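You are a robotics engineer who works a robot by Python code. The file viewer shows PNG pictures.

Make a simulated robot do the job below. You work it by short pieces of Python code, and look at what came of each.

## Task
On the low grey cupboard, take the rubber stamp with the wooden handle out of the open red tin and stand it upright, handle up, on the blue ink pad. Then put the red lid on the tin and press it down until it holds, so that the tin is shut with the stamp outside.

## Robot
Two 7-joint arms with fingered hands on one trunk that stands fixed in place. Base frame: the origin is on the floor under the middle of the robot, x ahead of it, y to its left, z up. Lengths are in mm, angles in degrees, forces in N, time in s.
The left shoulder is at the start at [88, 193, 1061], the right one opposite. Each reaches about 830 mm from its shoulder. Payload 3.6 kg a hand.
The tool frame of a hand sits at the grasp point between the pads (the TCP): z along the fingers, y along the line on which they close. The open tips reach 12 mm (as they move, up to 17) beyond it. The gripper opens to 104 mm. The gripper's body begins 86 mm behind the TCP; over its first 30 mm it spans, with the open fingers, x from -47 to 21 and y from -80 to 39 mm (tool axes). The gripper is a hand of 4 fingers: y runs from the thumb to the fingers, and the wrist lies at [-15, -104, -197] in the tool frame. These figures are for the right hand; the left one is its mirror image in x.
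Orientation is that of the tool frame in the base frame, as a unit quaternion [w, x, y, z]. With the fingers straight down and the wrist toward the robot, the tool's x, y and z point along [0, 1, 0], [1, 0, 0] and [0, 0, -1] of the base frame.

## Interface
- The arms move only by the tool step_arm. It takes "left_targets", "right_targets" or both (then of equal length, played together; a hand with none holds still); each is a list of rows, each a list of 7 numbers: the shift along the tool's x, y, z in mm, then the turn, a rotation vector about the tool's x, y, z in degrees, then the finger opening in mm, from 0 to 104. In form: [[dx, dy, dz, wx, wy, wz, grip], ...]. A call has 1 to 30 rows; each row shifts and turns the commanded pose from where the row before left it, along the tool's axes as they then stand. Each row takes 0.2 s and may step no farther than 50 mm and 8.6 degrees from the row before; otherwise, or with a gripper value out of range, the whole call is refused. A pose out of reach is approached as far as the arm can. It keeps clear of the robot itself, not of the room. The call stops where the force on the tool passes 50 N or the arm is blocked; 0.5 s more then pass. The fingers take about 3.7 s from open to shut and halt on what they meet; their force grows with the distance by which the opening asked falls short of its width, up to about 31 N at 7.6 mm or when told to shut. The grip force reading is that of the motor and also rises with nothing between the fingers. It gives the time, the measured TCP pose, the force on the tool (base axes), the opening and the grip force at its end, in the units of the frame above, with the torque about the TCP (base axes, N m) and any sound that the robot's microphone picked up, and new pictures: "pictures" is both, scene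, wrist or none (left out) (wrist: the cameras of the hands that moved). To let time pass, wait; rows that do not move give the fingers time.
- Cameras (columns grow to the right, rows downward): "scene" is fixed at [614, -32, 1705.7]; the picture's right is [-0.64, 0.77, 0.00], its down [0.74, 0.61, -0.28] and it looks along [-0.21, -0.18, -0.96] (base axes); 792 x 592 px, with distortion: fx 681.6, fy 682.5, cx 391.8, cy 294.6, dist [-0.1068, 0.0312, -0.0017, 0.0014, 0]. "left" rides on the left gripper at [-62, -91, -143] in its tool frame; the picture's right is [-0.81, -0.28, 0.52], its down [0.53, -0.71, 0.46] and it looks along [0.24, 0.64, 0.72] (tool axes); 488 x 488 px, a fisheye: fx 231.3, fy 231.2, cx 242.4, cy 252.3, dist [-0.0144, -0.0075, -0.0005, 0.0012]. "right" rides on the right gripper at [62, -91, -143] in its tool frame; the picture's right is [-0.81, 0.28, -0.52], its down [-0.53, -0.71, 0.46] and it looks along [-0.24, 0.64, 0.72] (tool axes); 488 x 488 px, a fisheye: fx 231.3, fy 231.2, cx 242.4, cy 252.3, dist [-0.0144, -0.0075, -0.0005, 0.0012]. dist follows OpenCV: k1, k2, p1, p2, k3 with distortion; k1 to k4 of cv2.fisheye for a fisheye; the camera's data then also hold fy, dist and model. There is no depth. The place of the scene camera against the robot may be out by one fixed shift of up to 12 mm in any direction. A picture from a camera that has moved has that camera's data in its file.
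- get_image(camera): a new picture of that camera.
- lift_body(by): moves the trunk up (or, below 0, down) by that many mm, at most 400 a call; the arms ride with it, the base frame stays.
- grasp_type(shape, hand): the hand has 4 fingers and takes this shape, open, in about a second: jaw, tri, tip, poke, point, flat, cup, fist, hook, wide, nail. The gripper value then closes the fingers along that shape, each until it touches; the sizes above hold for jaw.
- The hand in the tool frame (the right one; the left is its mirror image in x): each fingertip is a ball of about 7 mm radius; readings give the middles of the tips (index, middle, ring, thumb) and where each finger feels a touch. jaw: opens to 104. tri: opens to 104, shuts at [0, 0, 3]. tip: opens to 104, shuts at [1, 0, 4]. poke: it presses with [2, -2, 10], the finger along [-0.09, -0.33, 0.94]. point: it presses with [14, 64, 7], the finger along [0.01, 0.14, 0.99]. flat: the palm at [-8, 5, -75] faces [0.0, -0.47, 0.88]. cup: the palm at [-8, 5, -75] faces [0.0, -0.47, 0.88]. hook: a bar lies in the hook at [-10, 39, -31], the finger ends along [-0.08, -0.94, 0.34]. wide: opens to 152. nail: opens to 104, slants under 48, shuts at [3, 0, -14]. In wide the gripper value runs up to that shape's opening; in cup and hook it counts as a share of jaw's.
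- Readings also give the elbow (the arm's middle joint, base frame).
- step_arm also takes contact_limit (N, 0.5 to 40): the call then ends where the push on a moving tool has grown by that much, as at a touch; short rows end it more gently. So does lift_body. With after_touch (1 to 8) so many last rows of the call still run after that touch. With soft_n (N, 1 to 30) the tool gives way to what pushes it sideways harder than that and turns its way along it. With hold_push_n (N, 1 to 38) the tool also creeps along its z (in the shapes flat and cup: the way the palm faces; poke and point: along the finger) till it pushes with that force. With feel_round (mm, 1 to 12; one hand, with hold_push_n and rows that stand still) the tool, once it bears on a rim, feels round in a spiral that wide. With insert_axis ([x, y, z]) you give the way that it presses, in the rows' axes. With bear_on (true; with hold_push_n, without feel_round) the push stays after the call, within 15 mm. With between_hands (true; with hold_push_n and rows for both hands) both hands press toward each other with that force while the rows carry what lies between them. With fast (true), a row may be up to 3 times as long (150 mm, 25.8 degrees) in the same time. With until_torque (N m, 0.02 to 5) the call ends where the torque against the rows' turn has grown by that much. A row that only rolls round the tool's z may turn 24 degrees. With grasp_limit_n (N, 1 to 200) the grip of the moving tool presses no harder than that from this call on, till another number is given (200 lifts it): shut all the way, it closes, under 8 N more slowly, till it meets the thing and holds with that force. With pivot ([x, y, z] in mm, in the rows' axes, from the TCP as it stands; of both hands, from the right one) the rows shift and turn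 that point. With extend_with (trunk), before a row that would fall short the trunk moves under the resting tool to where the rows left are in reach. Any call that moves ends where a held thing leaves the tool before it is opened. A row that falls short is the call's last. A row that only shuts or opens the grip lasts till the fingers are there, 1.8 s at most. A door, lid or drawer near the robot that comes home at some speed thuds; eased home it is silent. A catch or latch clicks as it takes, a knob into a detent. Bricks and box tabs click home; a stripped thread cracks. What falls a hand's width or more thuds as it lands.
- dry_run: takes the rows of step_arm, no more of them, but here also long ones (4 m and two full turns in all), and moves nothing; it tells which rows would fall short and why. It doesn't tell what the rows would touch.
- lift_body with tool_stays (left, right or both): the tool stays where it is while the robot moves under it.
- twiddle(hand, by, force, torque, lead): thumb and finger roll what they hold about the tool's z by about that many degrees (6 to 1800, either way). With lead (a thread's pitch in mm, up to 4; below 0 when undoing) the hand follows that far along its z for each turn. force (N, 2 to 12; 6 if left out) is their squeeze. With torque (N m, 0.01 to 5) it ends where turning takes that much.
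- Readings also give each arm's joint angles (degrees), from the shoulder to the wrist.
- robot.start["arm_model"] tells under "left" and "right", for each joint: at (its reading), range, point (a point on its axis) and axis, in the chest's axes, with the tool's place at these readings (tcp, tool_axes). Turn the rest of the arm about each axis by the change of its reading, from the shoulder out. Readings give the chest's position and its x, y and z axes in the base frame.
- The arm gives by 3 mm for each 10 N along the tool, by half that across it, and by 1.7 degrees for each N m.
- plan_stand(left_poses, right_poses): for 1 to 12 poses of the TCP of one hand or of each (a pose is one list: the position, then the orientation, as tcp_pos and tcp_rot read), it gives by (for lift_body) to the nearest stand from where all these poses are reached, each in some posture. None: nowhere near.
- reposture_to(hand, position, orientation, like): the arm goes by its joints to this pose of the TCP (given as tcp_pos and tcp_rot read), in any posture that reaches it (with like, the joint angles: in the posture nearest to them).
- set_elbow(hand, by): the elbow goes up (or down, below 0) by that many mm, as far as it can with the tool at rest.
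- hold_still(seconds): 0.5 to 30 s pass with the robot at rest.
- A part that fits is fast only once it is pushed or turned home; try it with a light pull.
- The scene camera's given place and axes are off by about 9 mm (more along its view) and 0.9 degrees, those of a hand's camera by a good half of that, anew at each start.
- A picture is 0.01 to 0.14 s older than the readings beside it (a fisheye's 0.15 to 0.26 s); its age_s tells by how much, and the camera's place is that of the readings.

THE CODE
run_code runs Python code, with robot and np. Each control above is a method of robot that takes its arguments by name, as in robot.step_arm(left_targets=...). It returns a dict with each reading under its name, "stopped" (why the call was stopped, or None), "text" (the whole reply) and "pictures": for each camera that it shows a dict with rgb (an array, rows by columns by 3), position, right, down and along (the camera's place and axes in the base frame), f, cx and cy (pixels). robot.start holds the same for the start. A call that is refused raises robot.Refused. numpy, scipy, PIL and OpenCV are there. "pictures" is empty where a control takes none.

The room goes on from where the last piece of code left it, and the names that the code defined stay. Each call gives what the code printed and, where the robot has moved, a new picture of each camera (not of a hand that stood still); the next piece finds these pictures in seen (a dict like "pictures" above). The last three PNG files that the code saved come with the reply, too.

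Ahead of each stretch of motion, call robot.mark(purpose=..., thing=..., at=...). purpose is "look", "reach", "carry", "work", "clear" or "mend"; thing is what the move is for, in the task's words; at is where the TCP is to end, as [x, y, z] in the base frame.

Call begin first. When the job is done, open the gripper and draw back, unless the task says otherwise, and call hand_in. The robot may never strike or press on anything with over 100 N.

Request:
begin()

```text
The code runs in /workdir/runs/start0.
clock: 0.0
left_tcp_pos: [541.8, 86.0, 1145.7]
left_tcp_rot: [0.0, 0.707, 0.707, 0.001]
left_wrist_force: [0.0, -0.2, 0.0]
left_moment: [0.03, 0.0, 0.0]
left_finger_gap: 103.9
left_grasp_force: 0.1
left_shape: jaw
left_fingertips: [[-5.9, 58.2, 2.9], [10.8, 58.8, 3.8], [27.4, 59.5, -0.3], [0.6, -58.9, 2.0]]
left_joint angles: [139.0, 25.4, -53.8, 92.5, 68.5, -115.2, 55.6]
left_elbow: [366.7, 305.6, 1149.2]
right_tcp_pos: [390.7, -284.0, 1156.8]
right_tcp_rot: [0.0, 0.707, 0.707, 0.0]
right_wrist_force: [-0.2, -0.4, -0.5]
right_moment: [-0.01, 0.01, -0.01]
right_finger_gap: 103.9
right_grasp_force: 0.0
right_shape: jaw
right_fingertips: [[5.9, 57.8, 2.7], [-11.4, 59.0, 4.2], [-27.9, 58.6, -0.2], [0.0, -58.9, 2.3]]
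right_joint angles: [150.0, 67.7, -53.3, 115.6, -82.5, 115.2, -131.8]
right_elbow: [209.5, -470.9, 1138.1]
trunk travel left (down, up): [-290.0, 246.0]
chest position: [71.2, 1.2, 1071.7]
chest axes: [[0.8217, 0.0, -0.57], [0.0, 1.0, 0.0], [0.57, 0.0, 0.8217]]
at 0 s; pictures: scene, right, left
```

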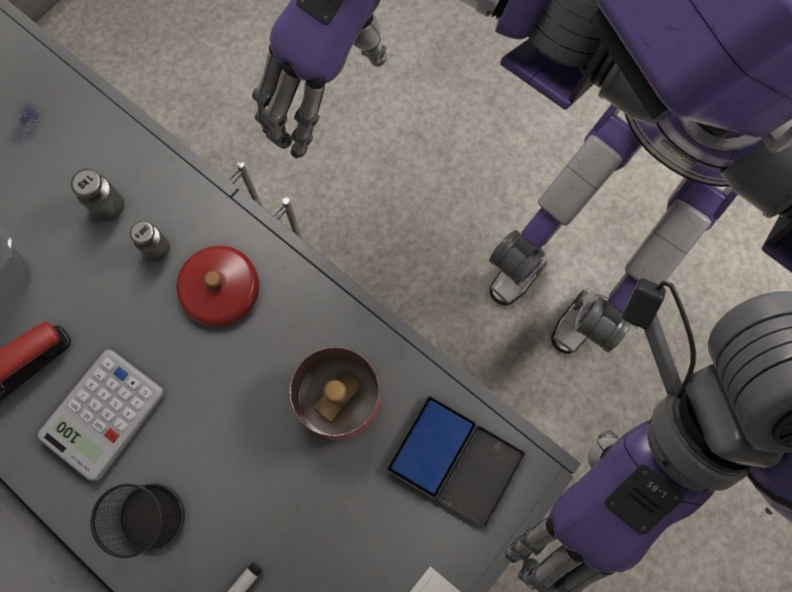

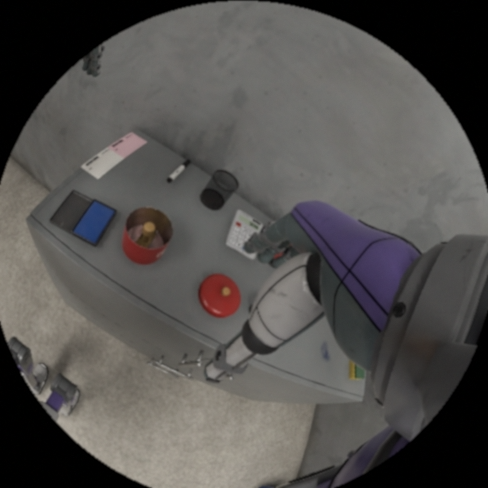

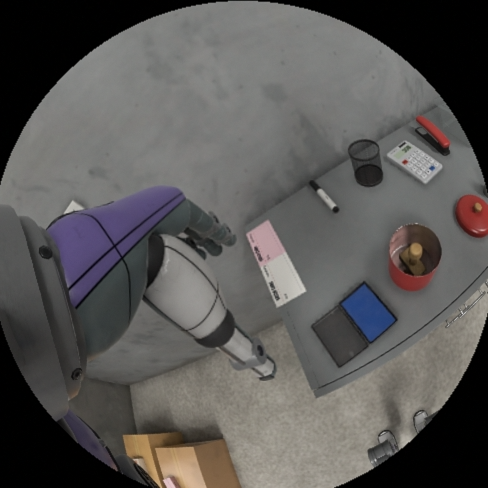

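```python
import cv2, pprint
from PIL import Image
S=robot.start
print([k for k in S])
for c,p in S['pictures'].items():
    print(c,{k:(v if k!='rgb' else v.shape) for k,v in p.items()})
pprint.pprint(S['arm_model'])
def crop(p,box,s,name):
    im=Image.fromarray(p['rgb']).crop(box)
    im=im.resize((im.width*s,im.height*s),Image.BICUBIC); im.save(name)
P0=S['pictures']
crop(P0['scene'],(160,220,540,540),3,'a.png')
crop(P0['right'],(30,160,270,340),5,'b.png')
crop(P0['left'],(290,170,488,400),5,'c.png')
```

```text
['stopped', 'text', 'clock', 'left_tcp_pos', 'left_tcp_rot', 'left_wrist_force', 'left_moment', 'left_finger_gap', 'left_grasp_force', 'left_shape', 'left_fingertips', 'left_joint angles', 'left_elbow', 'right_tcp_pos', 'right_tcp_rot', 'right_wrist_force', 'right_moment', 'right_finger_gap', 'right_grasp_force', 'right_shape', 'right_fingertips', 'right_joint angles', 'right_elbow', 'trunk travel left (down, up)', 'chest position', 'chest axes', 'pictures', 'arm_model']
scene {'position': array([ 614. ,  -32. , 1705.7]), 'right': array([-0.6373,  0.7706,  0.    ]), 'down': array([ 0.7409,  0.6126, -0.2752]), 'along': array([-0.2121, -0.1754, -0.9614]), 'f': 681.6, 'cx': 391.8, 'cy': 294.6, 'fy': 682.5, 'dist': array([-0.1068,  0.0312, -0.0017,  0.0014,  0.    ]), 'model': 'radial', 'age_s': 0.039, 'rgb': (592, 792, 3)}
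right {'position': array([ 301.7, -222. , 1300.5]), 'right': array([ 0.2754, -0.8103,  0.5174]), 'down': array([-0.7131, -0.5331, -0.4554]), 'along': array([ 0.6448, -0.2435, -0.7245]), 'f': 231.3, 'cx': 242.4, 'cy': 252.3, 'fy': 231.2, 'dist': array([-0.0144, -0.0075, -0.0005,  0.0012]), 'model': 'fisheye', 'age_s': 0.248, 'rgb': (488, 488, 3)}
left {'position': array([ 449.6,   24.9, 1288.5]), 'right': array([-0.2756, -0.8109, -0.5163]), 'down': array([-0.7141,  0.5322, -0.4548]), 'along': array([ 0.6436,  0.2433, -0.7257]), 'f': 231.3, 'cx': 242.4, 'cy': 252.3, 'fy': 231.2, 'dist': array([-0.0144, -0.0075, -0.0005,  0.0012]), 'model': 'fisheye', 'age_s': 0.208, 'rgb': (488, 488, 3)}
{'left': {'at': [138.96, 25.41, -53.79, 92.47, 68.49, -115.17, 55.59],
          'axis': [[0.0, -1.0, 0.0],
                   [-0.7542, 0.0, 0.6566],
                   [-0.5931, -0.429, -0.6813],
                   [0.775, -0.5336, -0.3387],
                   [0.2435, 0.7467, -0.619],
                   [-0.2583, -0.5652, -0.7834],
                   [-0.9497, -0.0001, 0.3132]],
          'point': [[20.0, 124.6, 0.0],
                    [20.0, 192.6, 0.0],
                    [75.5, 232.8, 63.8],
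                    [198.7, 305.2, 231.5],
                    [193.2, 248.0, 309.2],
                    [145.5, 101.8, 430.4],
                    [197.8, 101.8, 413.2]],
          'range': [[-66.0, 170.0],
                    [-23.0, 147.0],
                    [-147.0, 147.0],
                    [2.0, 144.0],
                    [-164.0, 164.0],
                    [-115.0, 115.0],
                    [-172.0, 172.0]],
          'slides': [False, False, False, False, False, False, False],
          'tcp': [343.8, 86.8, 327.9],
          'tool_axes': [[-0.0001, 1.0, -0.0001],
                        [0.8217, 0.0001, 0.5699],
                        [0.5699, 0.0, -0.8217]]},
 'right': {'at': [150.0, 67.65, -53.27, 115.6, -82.52, 115.16, -131.83],
           'axis': [[0.0, -1.0, 0.0],
                    [0.866, 0.0, -0.5],
                    [0.1901, -0.9249, 0.3293],
                    [-0.9707, -0.2274, -0.0782],
                    [-0.2149, 0.6745, 0.7063],
                    [-0.2332, 0.6668, -0.7078],
                    [0.9498, 0.0, -0.313]],
           'point': [[20.0, -124.6, 0.0],
                     [20.0, -192.6, 0.0],
                     [37.8, -279.2, 30.8],
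                     [75.0, -472.3, 130.2],
                     [58.4, -430.6, 215.8],
                     [16.3, -298.5, 354.1],
                     [68.5, -298.5, 336.9]],
           'range': [[-66.0, 170.0],
                     [-23.0, 147.0],
                     [-147.0, 147.0],
                     [2.0, 144.0],
                     [-164.0, 164.0],
                     [-115.0, 115.0],
                     [-172.0, 172.0]],
           'slides': [False, False, False, False, False, False, False],
           'tcp': [214.5, -283.5, 251.6],
           'tool_axes': [[0.0, 1.0, -0.0002],
                         [0.8215, 0.0001, 0.5702],
                         [0.5702, -0.0001, -0.8215]]}}
at 0 s; pictures: a.png, b.png, c.png
```

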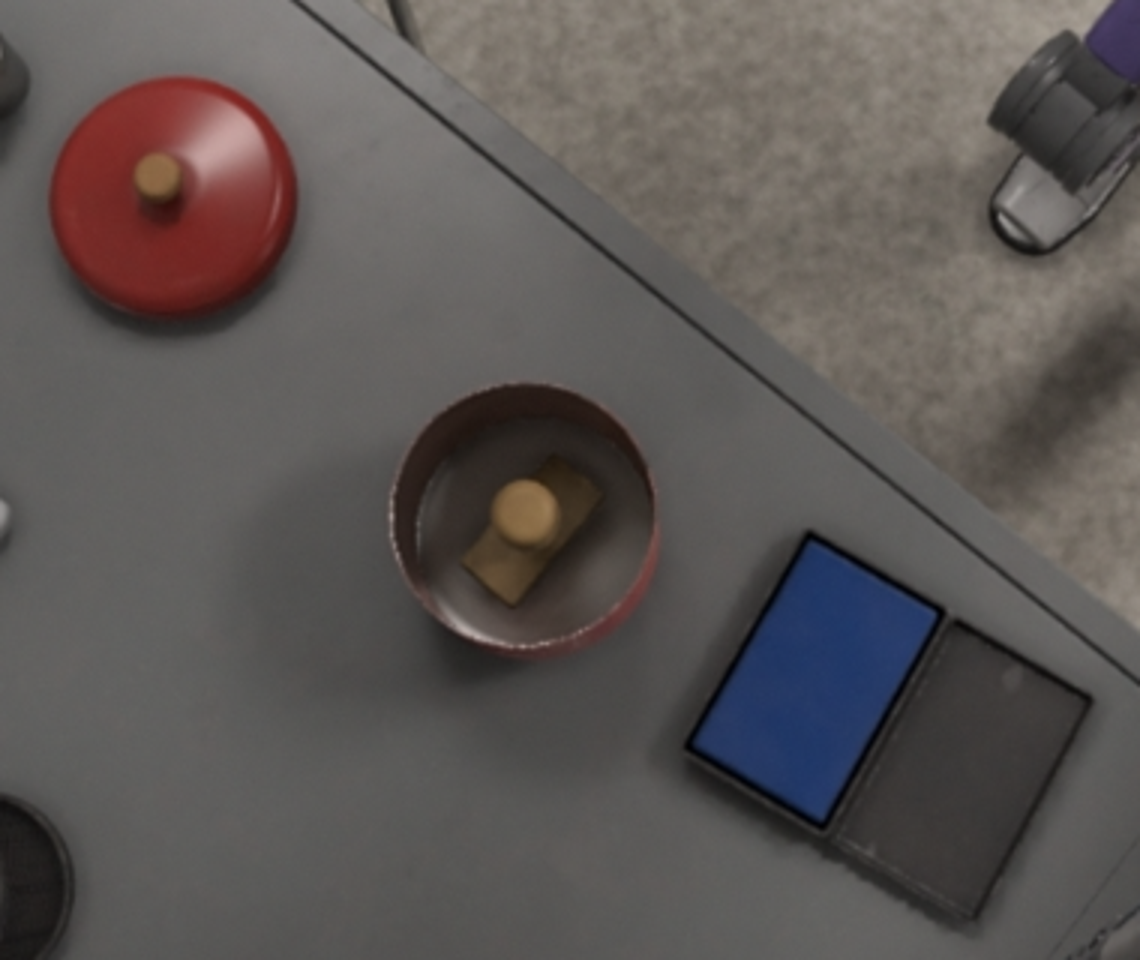

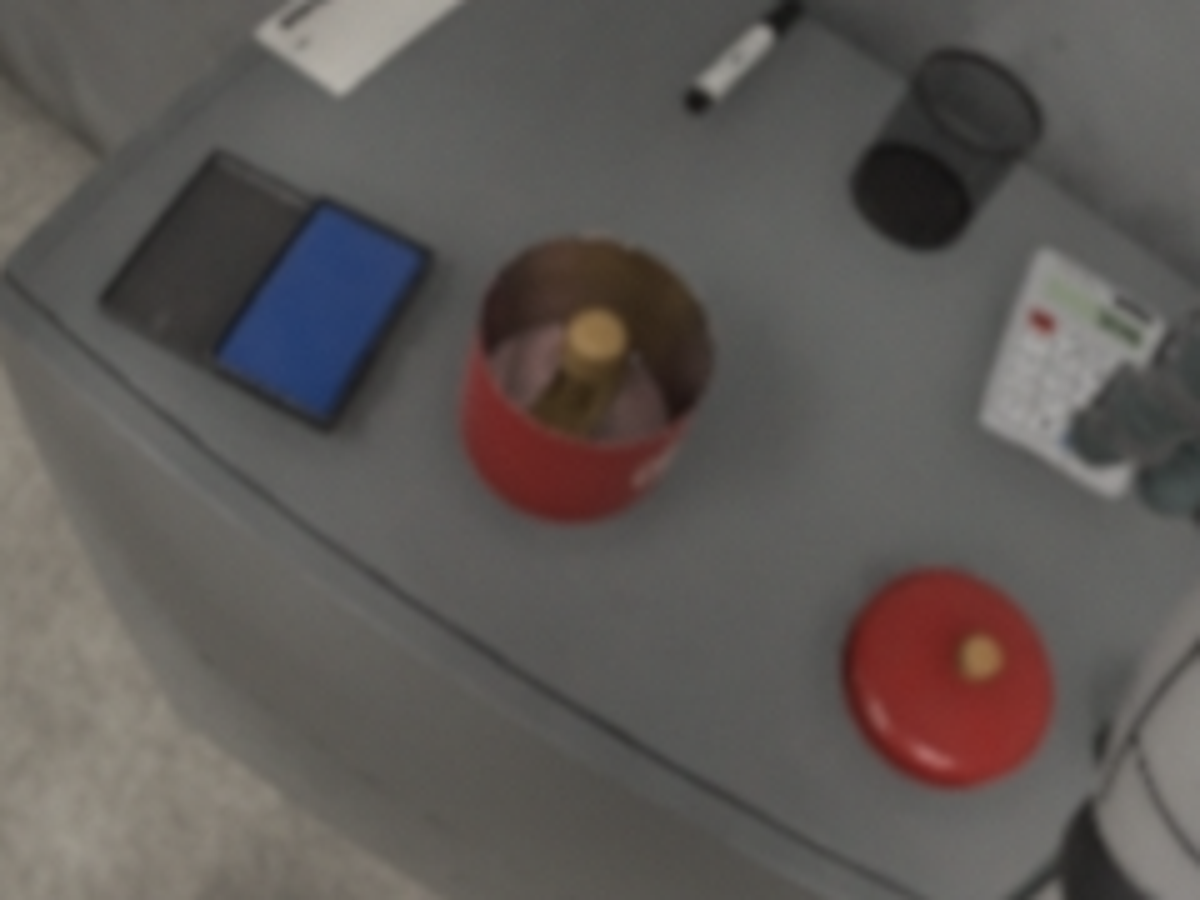

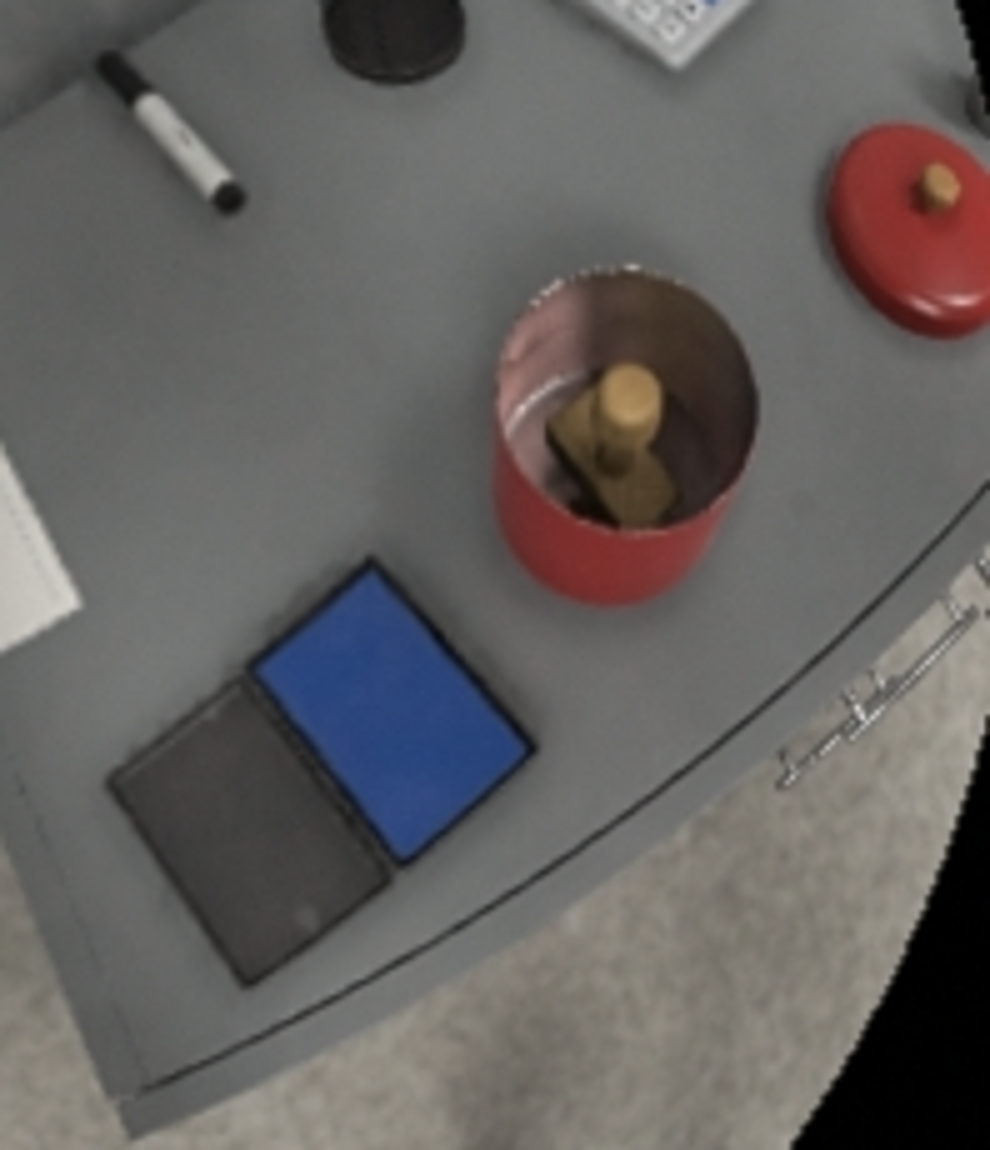

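```python
from scipy.spatial.transform import Rotation as Rot
from scipy.optimize import least_squares
np.set_printoptions(precision=2,suppress=True,linewidth=150)
def Kmat(p): return np.array([[p['f'],0,p['cx']],[0,p['fy'],p['cy']],[0,0,1.]])
def Rc(p):
    M=np.array([p['right'],p['down'],p['along']]).T
    u,s,vt=np.linalg.svd(M); return u@vt
def proj(p,X):
    X=np.atleast_2d(np.array(X,float)); c=(X-p['position'])@Rc(p); d=p['dist']
    if p['model']=='fisheye':
        r=np.hypot(c[:,0],c[:,1]); th=np.arctan2(r,c[:,2])
        td=th*(1+d[0]*th**2+d[1]*th**4+d[2]*th**6+d[3]*th**8)
        x=td*c[:,0]/r; y=td*c[:,1]/r
    else:
        a=c[:,0]/c[:,2]; b=c[:,1]/c[:,2]; r2=a*a+b*b
        k=1+d[0]*r2+d[1]*r2**2+d[4]*r2**3
        x=a*k+2*d[2]*a*b+d[3]*(r2+2*a*a); y=b*k+d[2]*(r2+2*b*b)+2*d[3]*a*b
    return np.c_[p['f']*x+p['cx'],p['fy']*y+p['cy']]
def ray(p,uv):
    uv=np.array(uv,float).reshape(-1,1,2)
    if p['model']=='fisheye': n=cv2.fisheye.undistortPoints(uv,Kmat(p),np.array(p['dist']))
    else: n=cv2.undistortPoints(uv,Kmat(p),np.array(p['dist']))
    n=n.reshape(-1,2); v=np.c_[n,np.ones(len(n))]@Rc(p).T
    return v/np.linalg.norm(v,axis=1)[:,None]
def onz(p,uv,z):
    v=ray(p,uv); t=(z-p['position'][2])/v[:,2]; return p['position']+v*t[:,None]
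def tri(obs):
    A=np.zeros((3,3));b=np.zeros(3)
    for p,uv in obs:
        v=ray(p,uv)[0]; M=np.eye(3)-np.outer(v,v); A+=M;b+=M@p['position']
    X=np.linalg.solve(A,b)
    return X,[ (proj(p,X)[0]-uv).round(1) for p,uv in obs]
def un(box,s,xy): return np.array([box[0]+(xy[0]+.5)/s-.5, box[1]+(xy[1]+.5)/s-.5])
def avgpic(cam,n=8):
    ims=[]
    for i in range(n):
        r=robot.get_image(camera=cam); p=r['pictures'][cam]; ims.append(p['rgb'].astype(float))
    p=dict(p); p['rgb']=np.mean(ims,0).round().astype(np.uint8); p['f32']=np.mean(ims,0); return p
a=lambda xy:un((160,220),3,xy); b=lambda xy:un((30,160),5,xy); c=lambda xy:un((290,170),5,xy)
F={'stamp':[a((524,511)),b((597,335)),c((631,394))],
'knob':[a((156,176)),b((981,656)),c((941,185))],
'pad1':[a((813,540)),b((326,418)),c((528,746))],
'pad2':[a((939,616)),b((220,358)),c((404,857))],
'pad3':[a((820,822)),b((327,205)),c((257,669))],
'pad4':[a((694,746)),b((424,258)),c((371,570))],
'lidc1':[a((1092,699)),b((100,301)),c((247,986))],
'lidc2':[a((975,918)),b((217,151)),c((107,781))]}
for k,v in F.items():
    obs=list(zip([P0['scene'],P0['right'],P0['left']],v))
    print(k,*tri(obs),'| hands',tri(obs[1:])[0],'s+r',tri(obs[:2])[0],'s+l',tri([obs[0],obs[2]])[0])
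```

```text
stamp [ 572.93 -149.51  905.79] [array([2.7, 4.8]), array([1.1, 0.1]), array([ 2.7, -0. ])] | hands [ 576.74 -146.91  900.19] s+r [ 569.52 -151.65  911.32] s+l [ 573.96 -151.53  902.65]
knob [ 563.47 -370.21  866.04] [array([4.1, 5.7]), array([2.3, 1.2]), array([ 1.1, -0.7])] | hands [ 563.47 -364.38  866.8 ] s+r [ 561.08 -369.11  873.46] s+l [ 564.48 -382.31  852.32]
pad1 [501.73 -58.49 840.28] [array([1.5, 4.6]), array([ 0.4, -0.3]), array([3.1, 0.4])] | hands [506.26 -54.94 829.62] s+r [498.42 -62.04 847.2 ] s+l [502.32 -57.97 847.23]
pad2 [492.84   2.04 840.98] [array([1.5, 4.3]), array([-0.1, -0.3]), array([ 3.2, -0.1])] | hands [497.31   6.98 829.22] s+r [490.27  -2.42 847.29] s+l [493.17   2.38 852.86]
pad3 [589.2   16.72 843.14] [array([2.5, 4.3]), array([-0. , -0.4]), array([ 3.3, -0.5])] | hands [596.24  22.62 830.31] s+r [586.38  12.23 847.69] s+l [588.32  16.81 851.35]
pad4 [598.57 -42.31 840.74] [array([2.4, 4.4]), array([ 0.4, -0.4]), array([ 3., -0.])] | hands [605.03 -38.12 829.74] s+r [595.18 -45.97 845.53] s+l [598.35 -42.12 846.34]
lidc1 [478.79  73.95 838.88] [array([2.4, 4.6]), array([-0.1, -0.6]), array([ 3.9, -0.1])] | hands [483.52  82.56 823.35] s+r [476.31  68.25 844.31] s+l [480.34  71.03 867.26]
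lidc2 [579.35  89.43 841.07] [array([2.2, 4.5]), array([-0.1, -0.9]), array([3.9, 0.1])] | hands [588.77  99.46 822.58] s+r [576.37  84.47 843.74] s+l [577.35  87.09 862.24]
at 0 s; pictures: none, as the robot has not moved
```

```python
A0={k:avgpic(k,8) for k in ['scene','right','left']}
def crop(p,box,s,name,gam=1.0,pts=None,lines=None):
    src=p['f32'] if 'f32' in p else p['rgb'].astype(float)
    src=(255*(src/255)**gam).astype(np.float32)
    M=np.array([[s,0,-box[0]*s+(s-1)/2],[0,s,-box[1]*s+(s-1)/2]],float)
    im=cv2.warpAffine(src,M,(int((box[2]-box[0])*s),int((box[3]-box[1])*s)),flags=cv2.INTER_CUBIC).clip(0,255).astype(np.uint8)
    f=lambda q:((np.array(q)-box[:2]+.5)*s-.5)
    if pts is not None:
        for q in pts: cv2.circle(im,tuple((f(q)*16).round().astype(int).tolist()),24,(0,255,0),-1,cv2.LINE_AA,4)
    if lines is not None:
        for L in lines: cv2.polylines(im,[(f(L)*16).round().astype(np.int32)],False,(0,255,255),1,cv2.LINE_AA,4)
    Image.fromarray(im).save(name)
for k in A0: print(A0[k]['position'],A0[k]['along'])
crop(A0['scene'],(0,0,792,592),2,'a.png',.7)
crop(A0['right'],(0,30,400,430),4,'b.png',.7)
crop(A0['left'],(168,90,488,488),4,'c.png',.7)
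```

```text
[ 614.   -32.  1705.7] [-0.21 -0.18 -0.96]
[ 301.7 -222.  1300.5] [ 0.64 -0.24 -0.72]
[ 449.6   24.9 1288.5] [ 0.64  0.24 -0.73]
at 0 s; pictures: a.png, b.png, c.png
```

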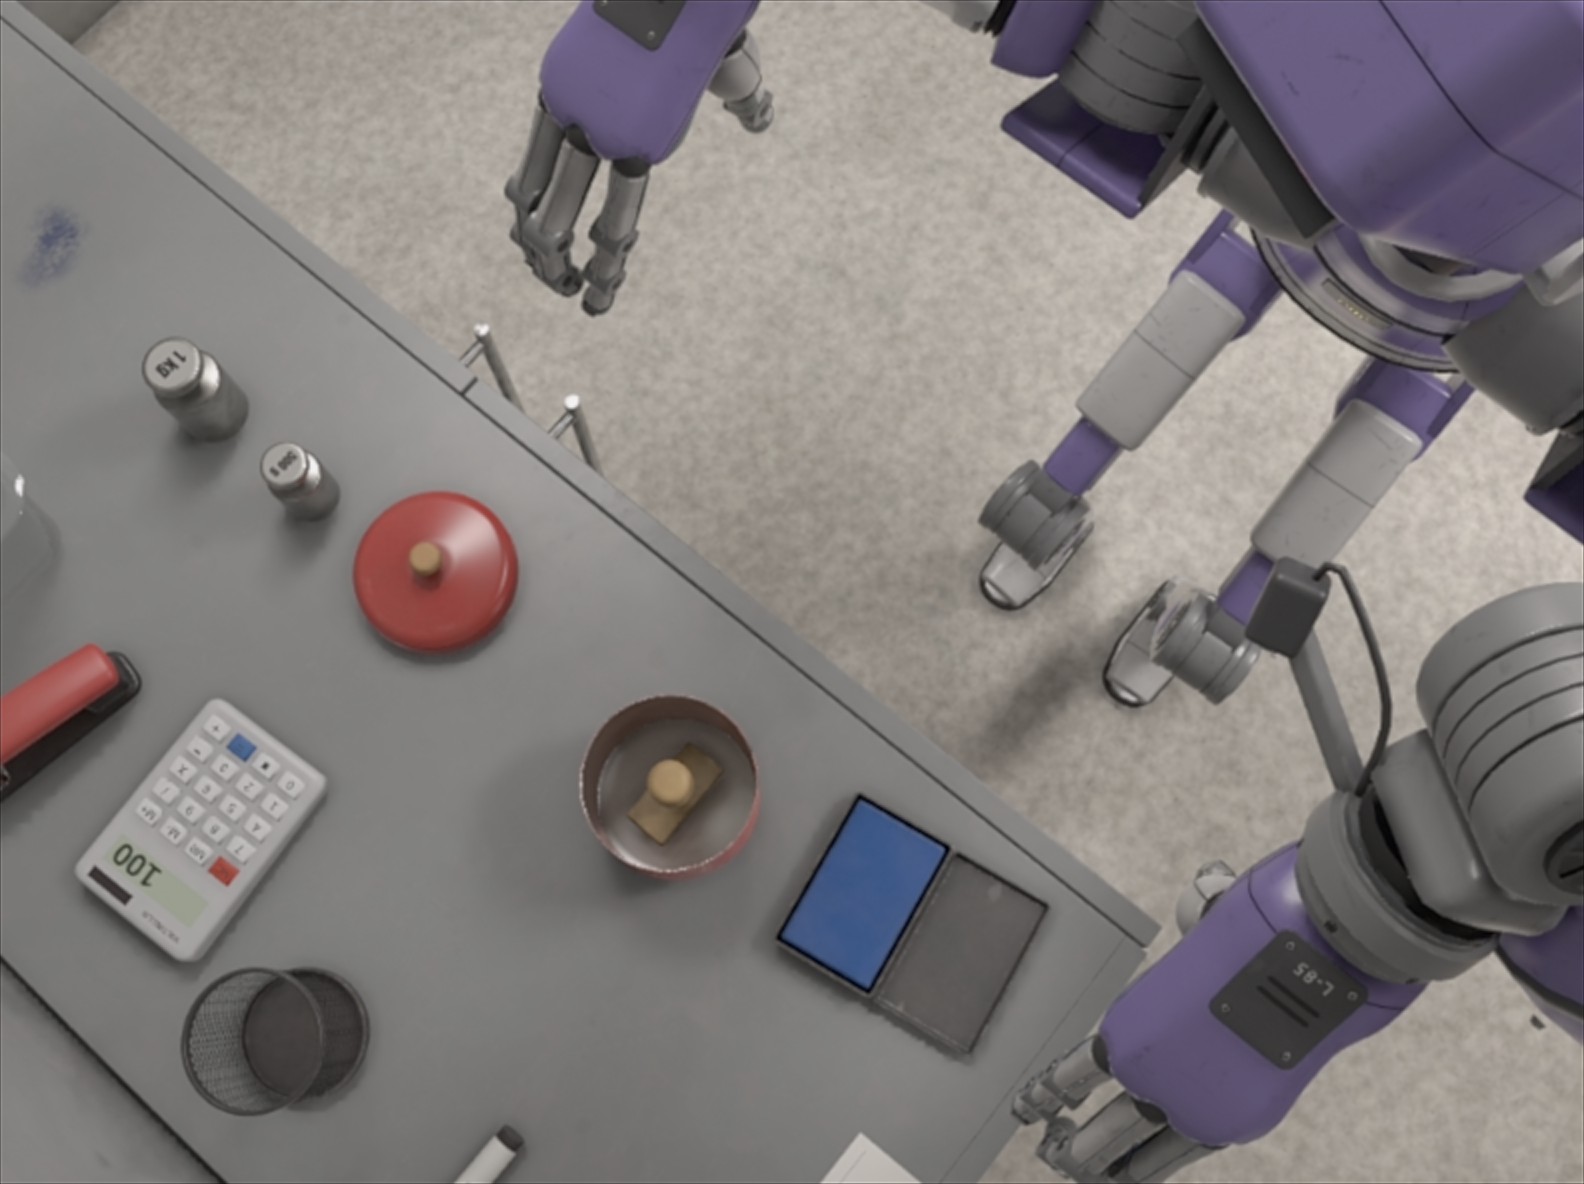

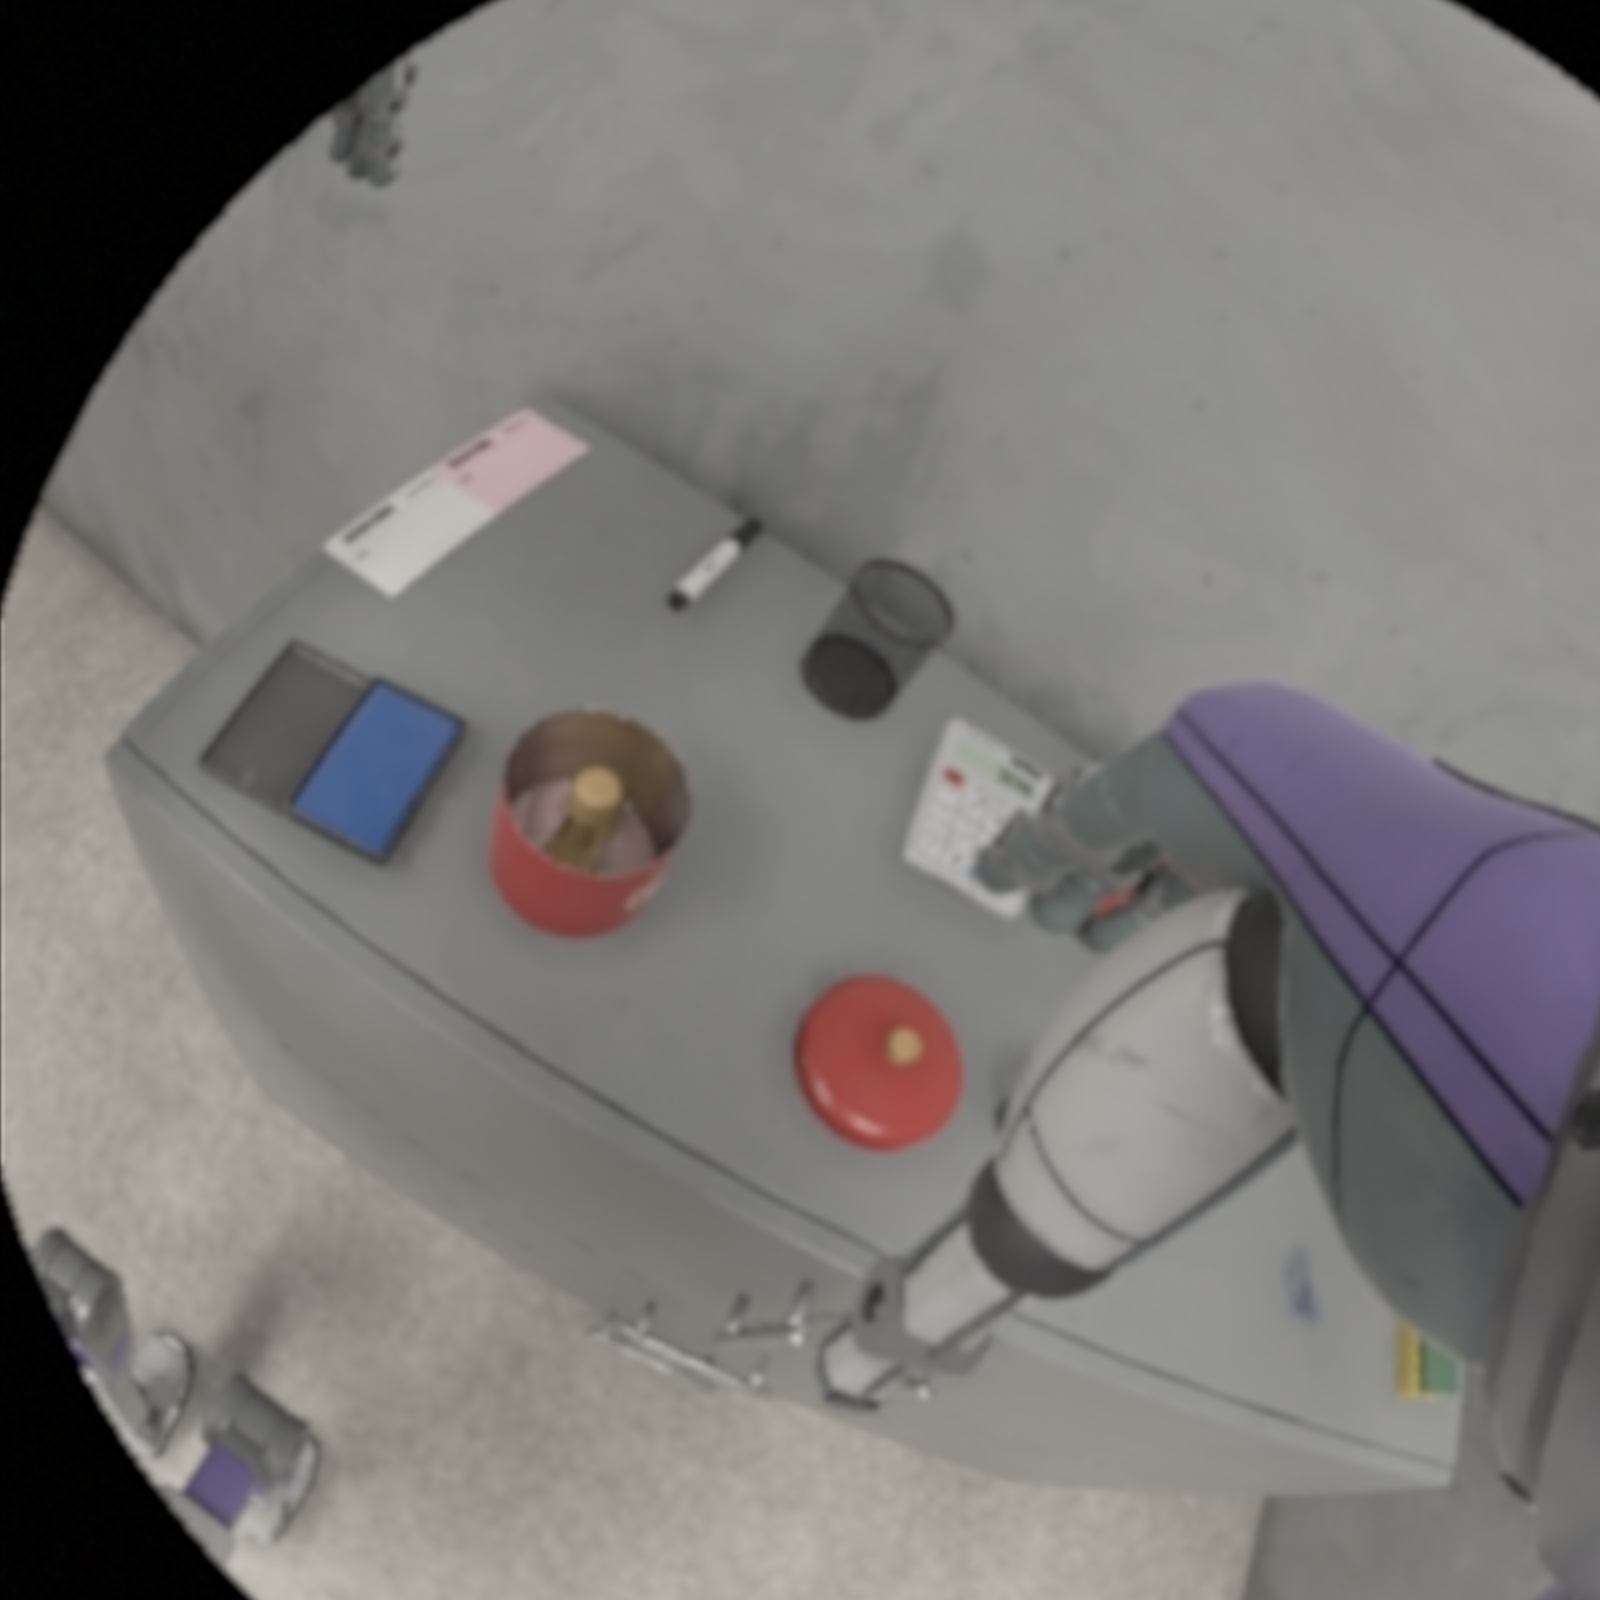

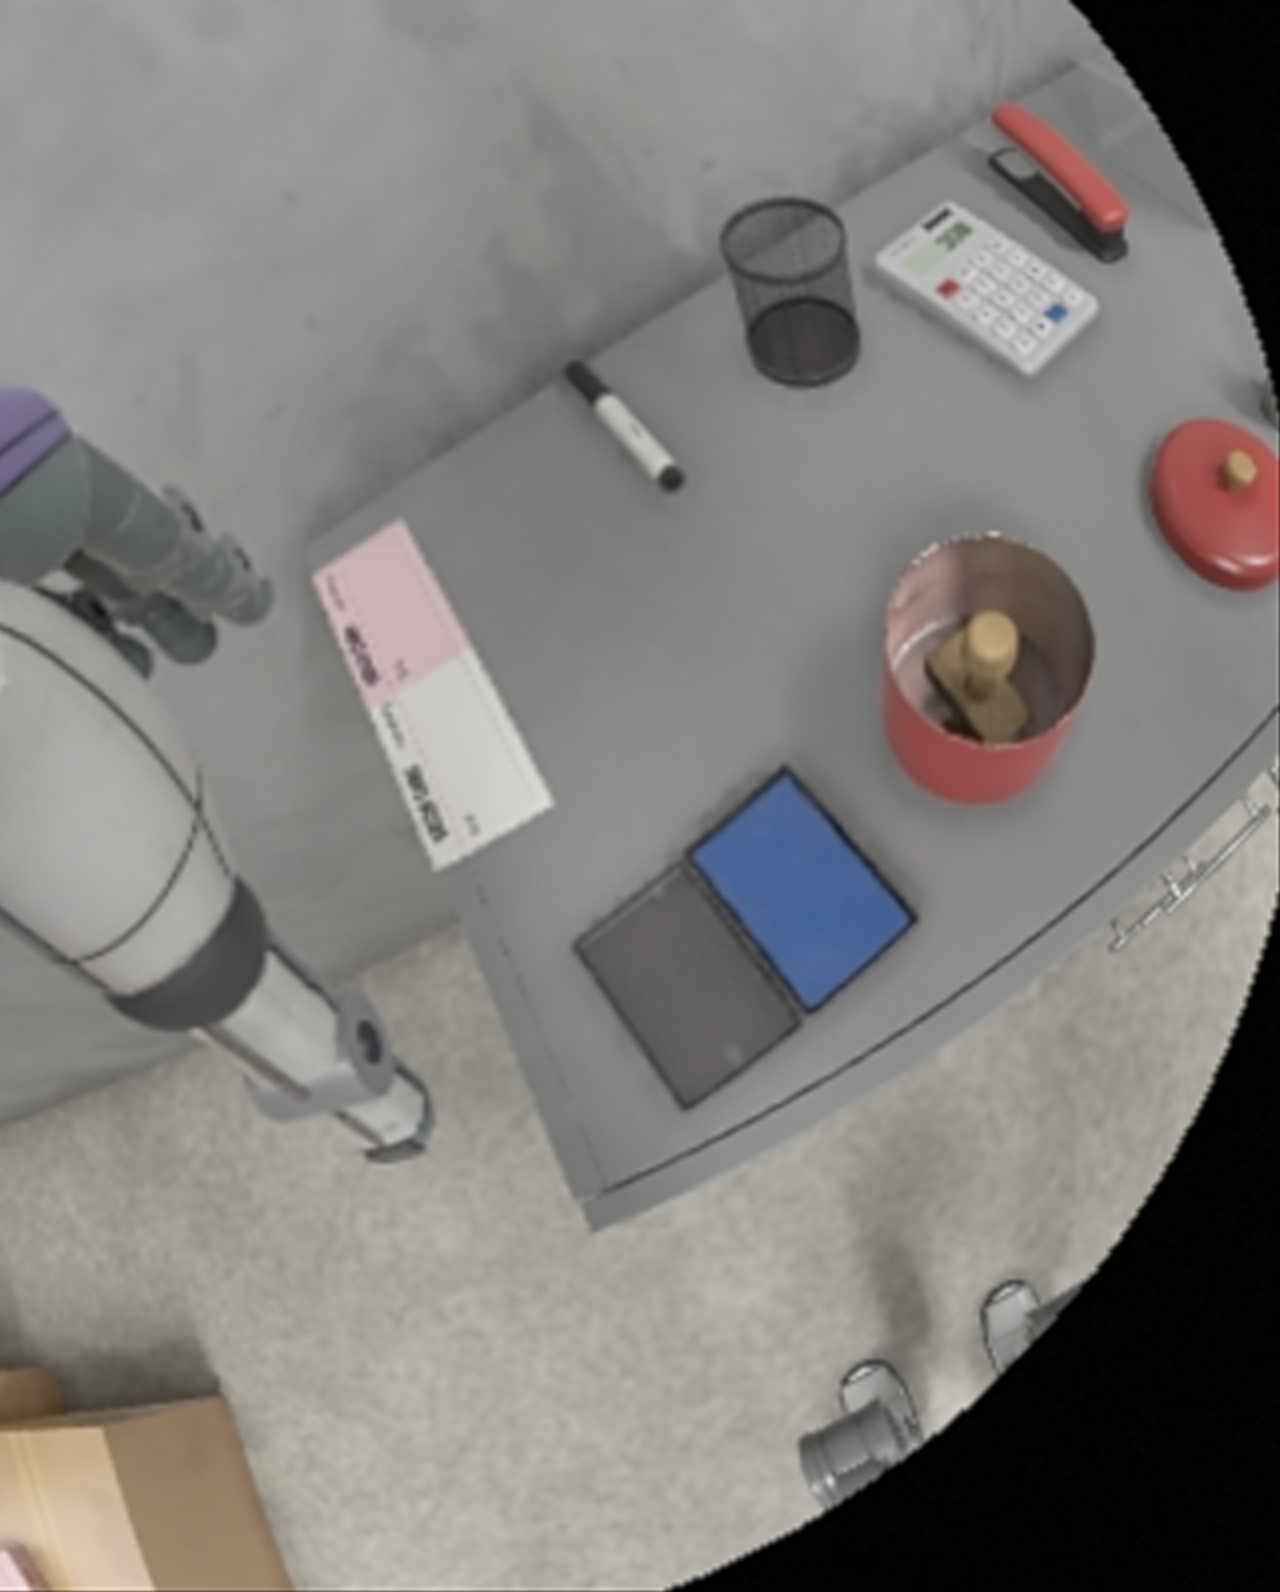

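```python
def Rq(q): return Rot.from_quat([q[1],q[2],q[3],q[0]]).as_matrix()
def tips(r,h): return np.array(r[h+'_tcp_pos'])+np.array(r[h+'_fingertips'])@Rq(r[h+'_tcp_rot']).T
def ball(p,X,r):
    v=X-p['position']; v/=np.linalg.norm(v); e=np.cross(v,[1,0,0.]); e/=np.linalg.norm(e); g=np.cross(v,e)
    t=np.linspace(0,2*np.pi,40); return proj(p,X+r*(np.outer(np.cos(t),e)+np.outer(np.sin(t),g)))
TR,TL=tips(S,'right'),tips(S,'left')
print(proj(A0['scene'],TR),proj(A0['scene'],TL),proj(A0['right'],TR),proj(A0['right'],TL),proj(A0['left'],TL))
crop(A0['scene'],(240,20,400,170),7,'a.png',.7,lines=[ball(A0['scene'],x,7) for x in TR])
crop(A0['scene'],(490,420,640,592),7,'b.png',.7,lines=[ball(A0['scene'],x,7) for x in TL])
crop(A0['right'],(170,200,330,400),6,'c.png',.7,lines=[ball(A0['right'],x,7) for x in TR])
```

```text
[[298.13 158.98]
 [283.34 149.8 ]
 [269.54 136.86]
 [376.63  68.88]] [[513.3  566.08]
 [529.43 580.39]
 [546.8  595.66]
 [606.3  454.18]] [[253.32 243.58]
 [267.17 253.29]
 [283.01 260.6 ]
 [217.02 368.75]] [[95.96 71.28]
 [90.55 69.4 ]
 [86.09 65.29]
 [37.93 90.81]] [[230.61 239.7 ]
 [217.09 249.25]
 [201.21 255.93]
 [265.65 364.05]]
at 0 s; pictures: a.png, b.png, c.png
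```

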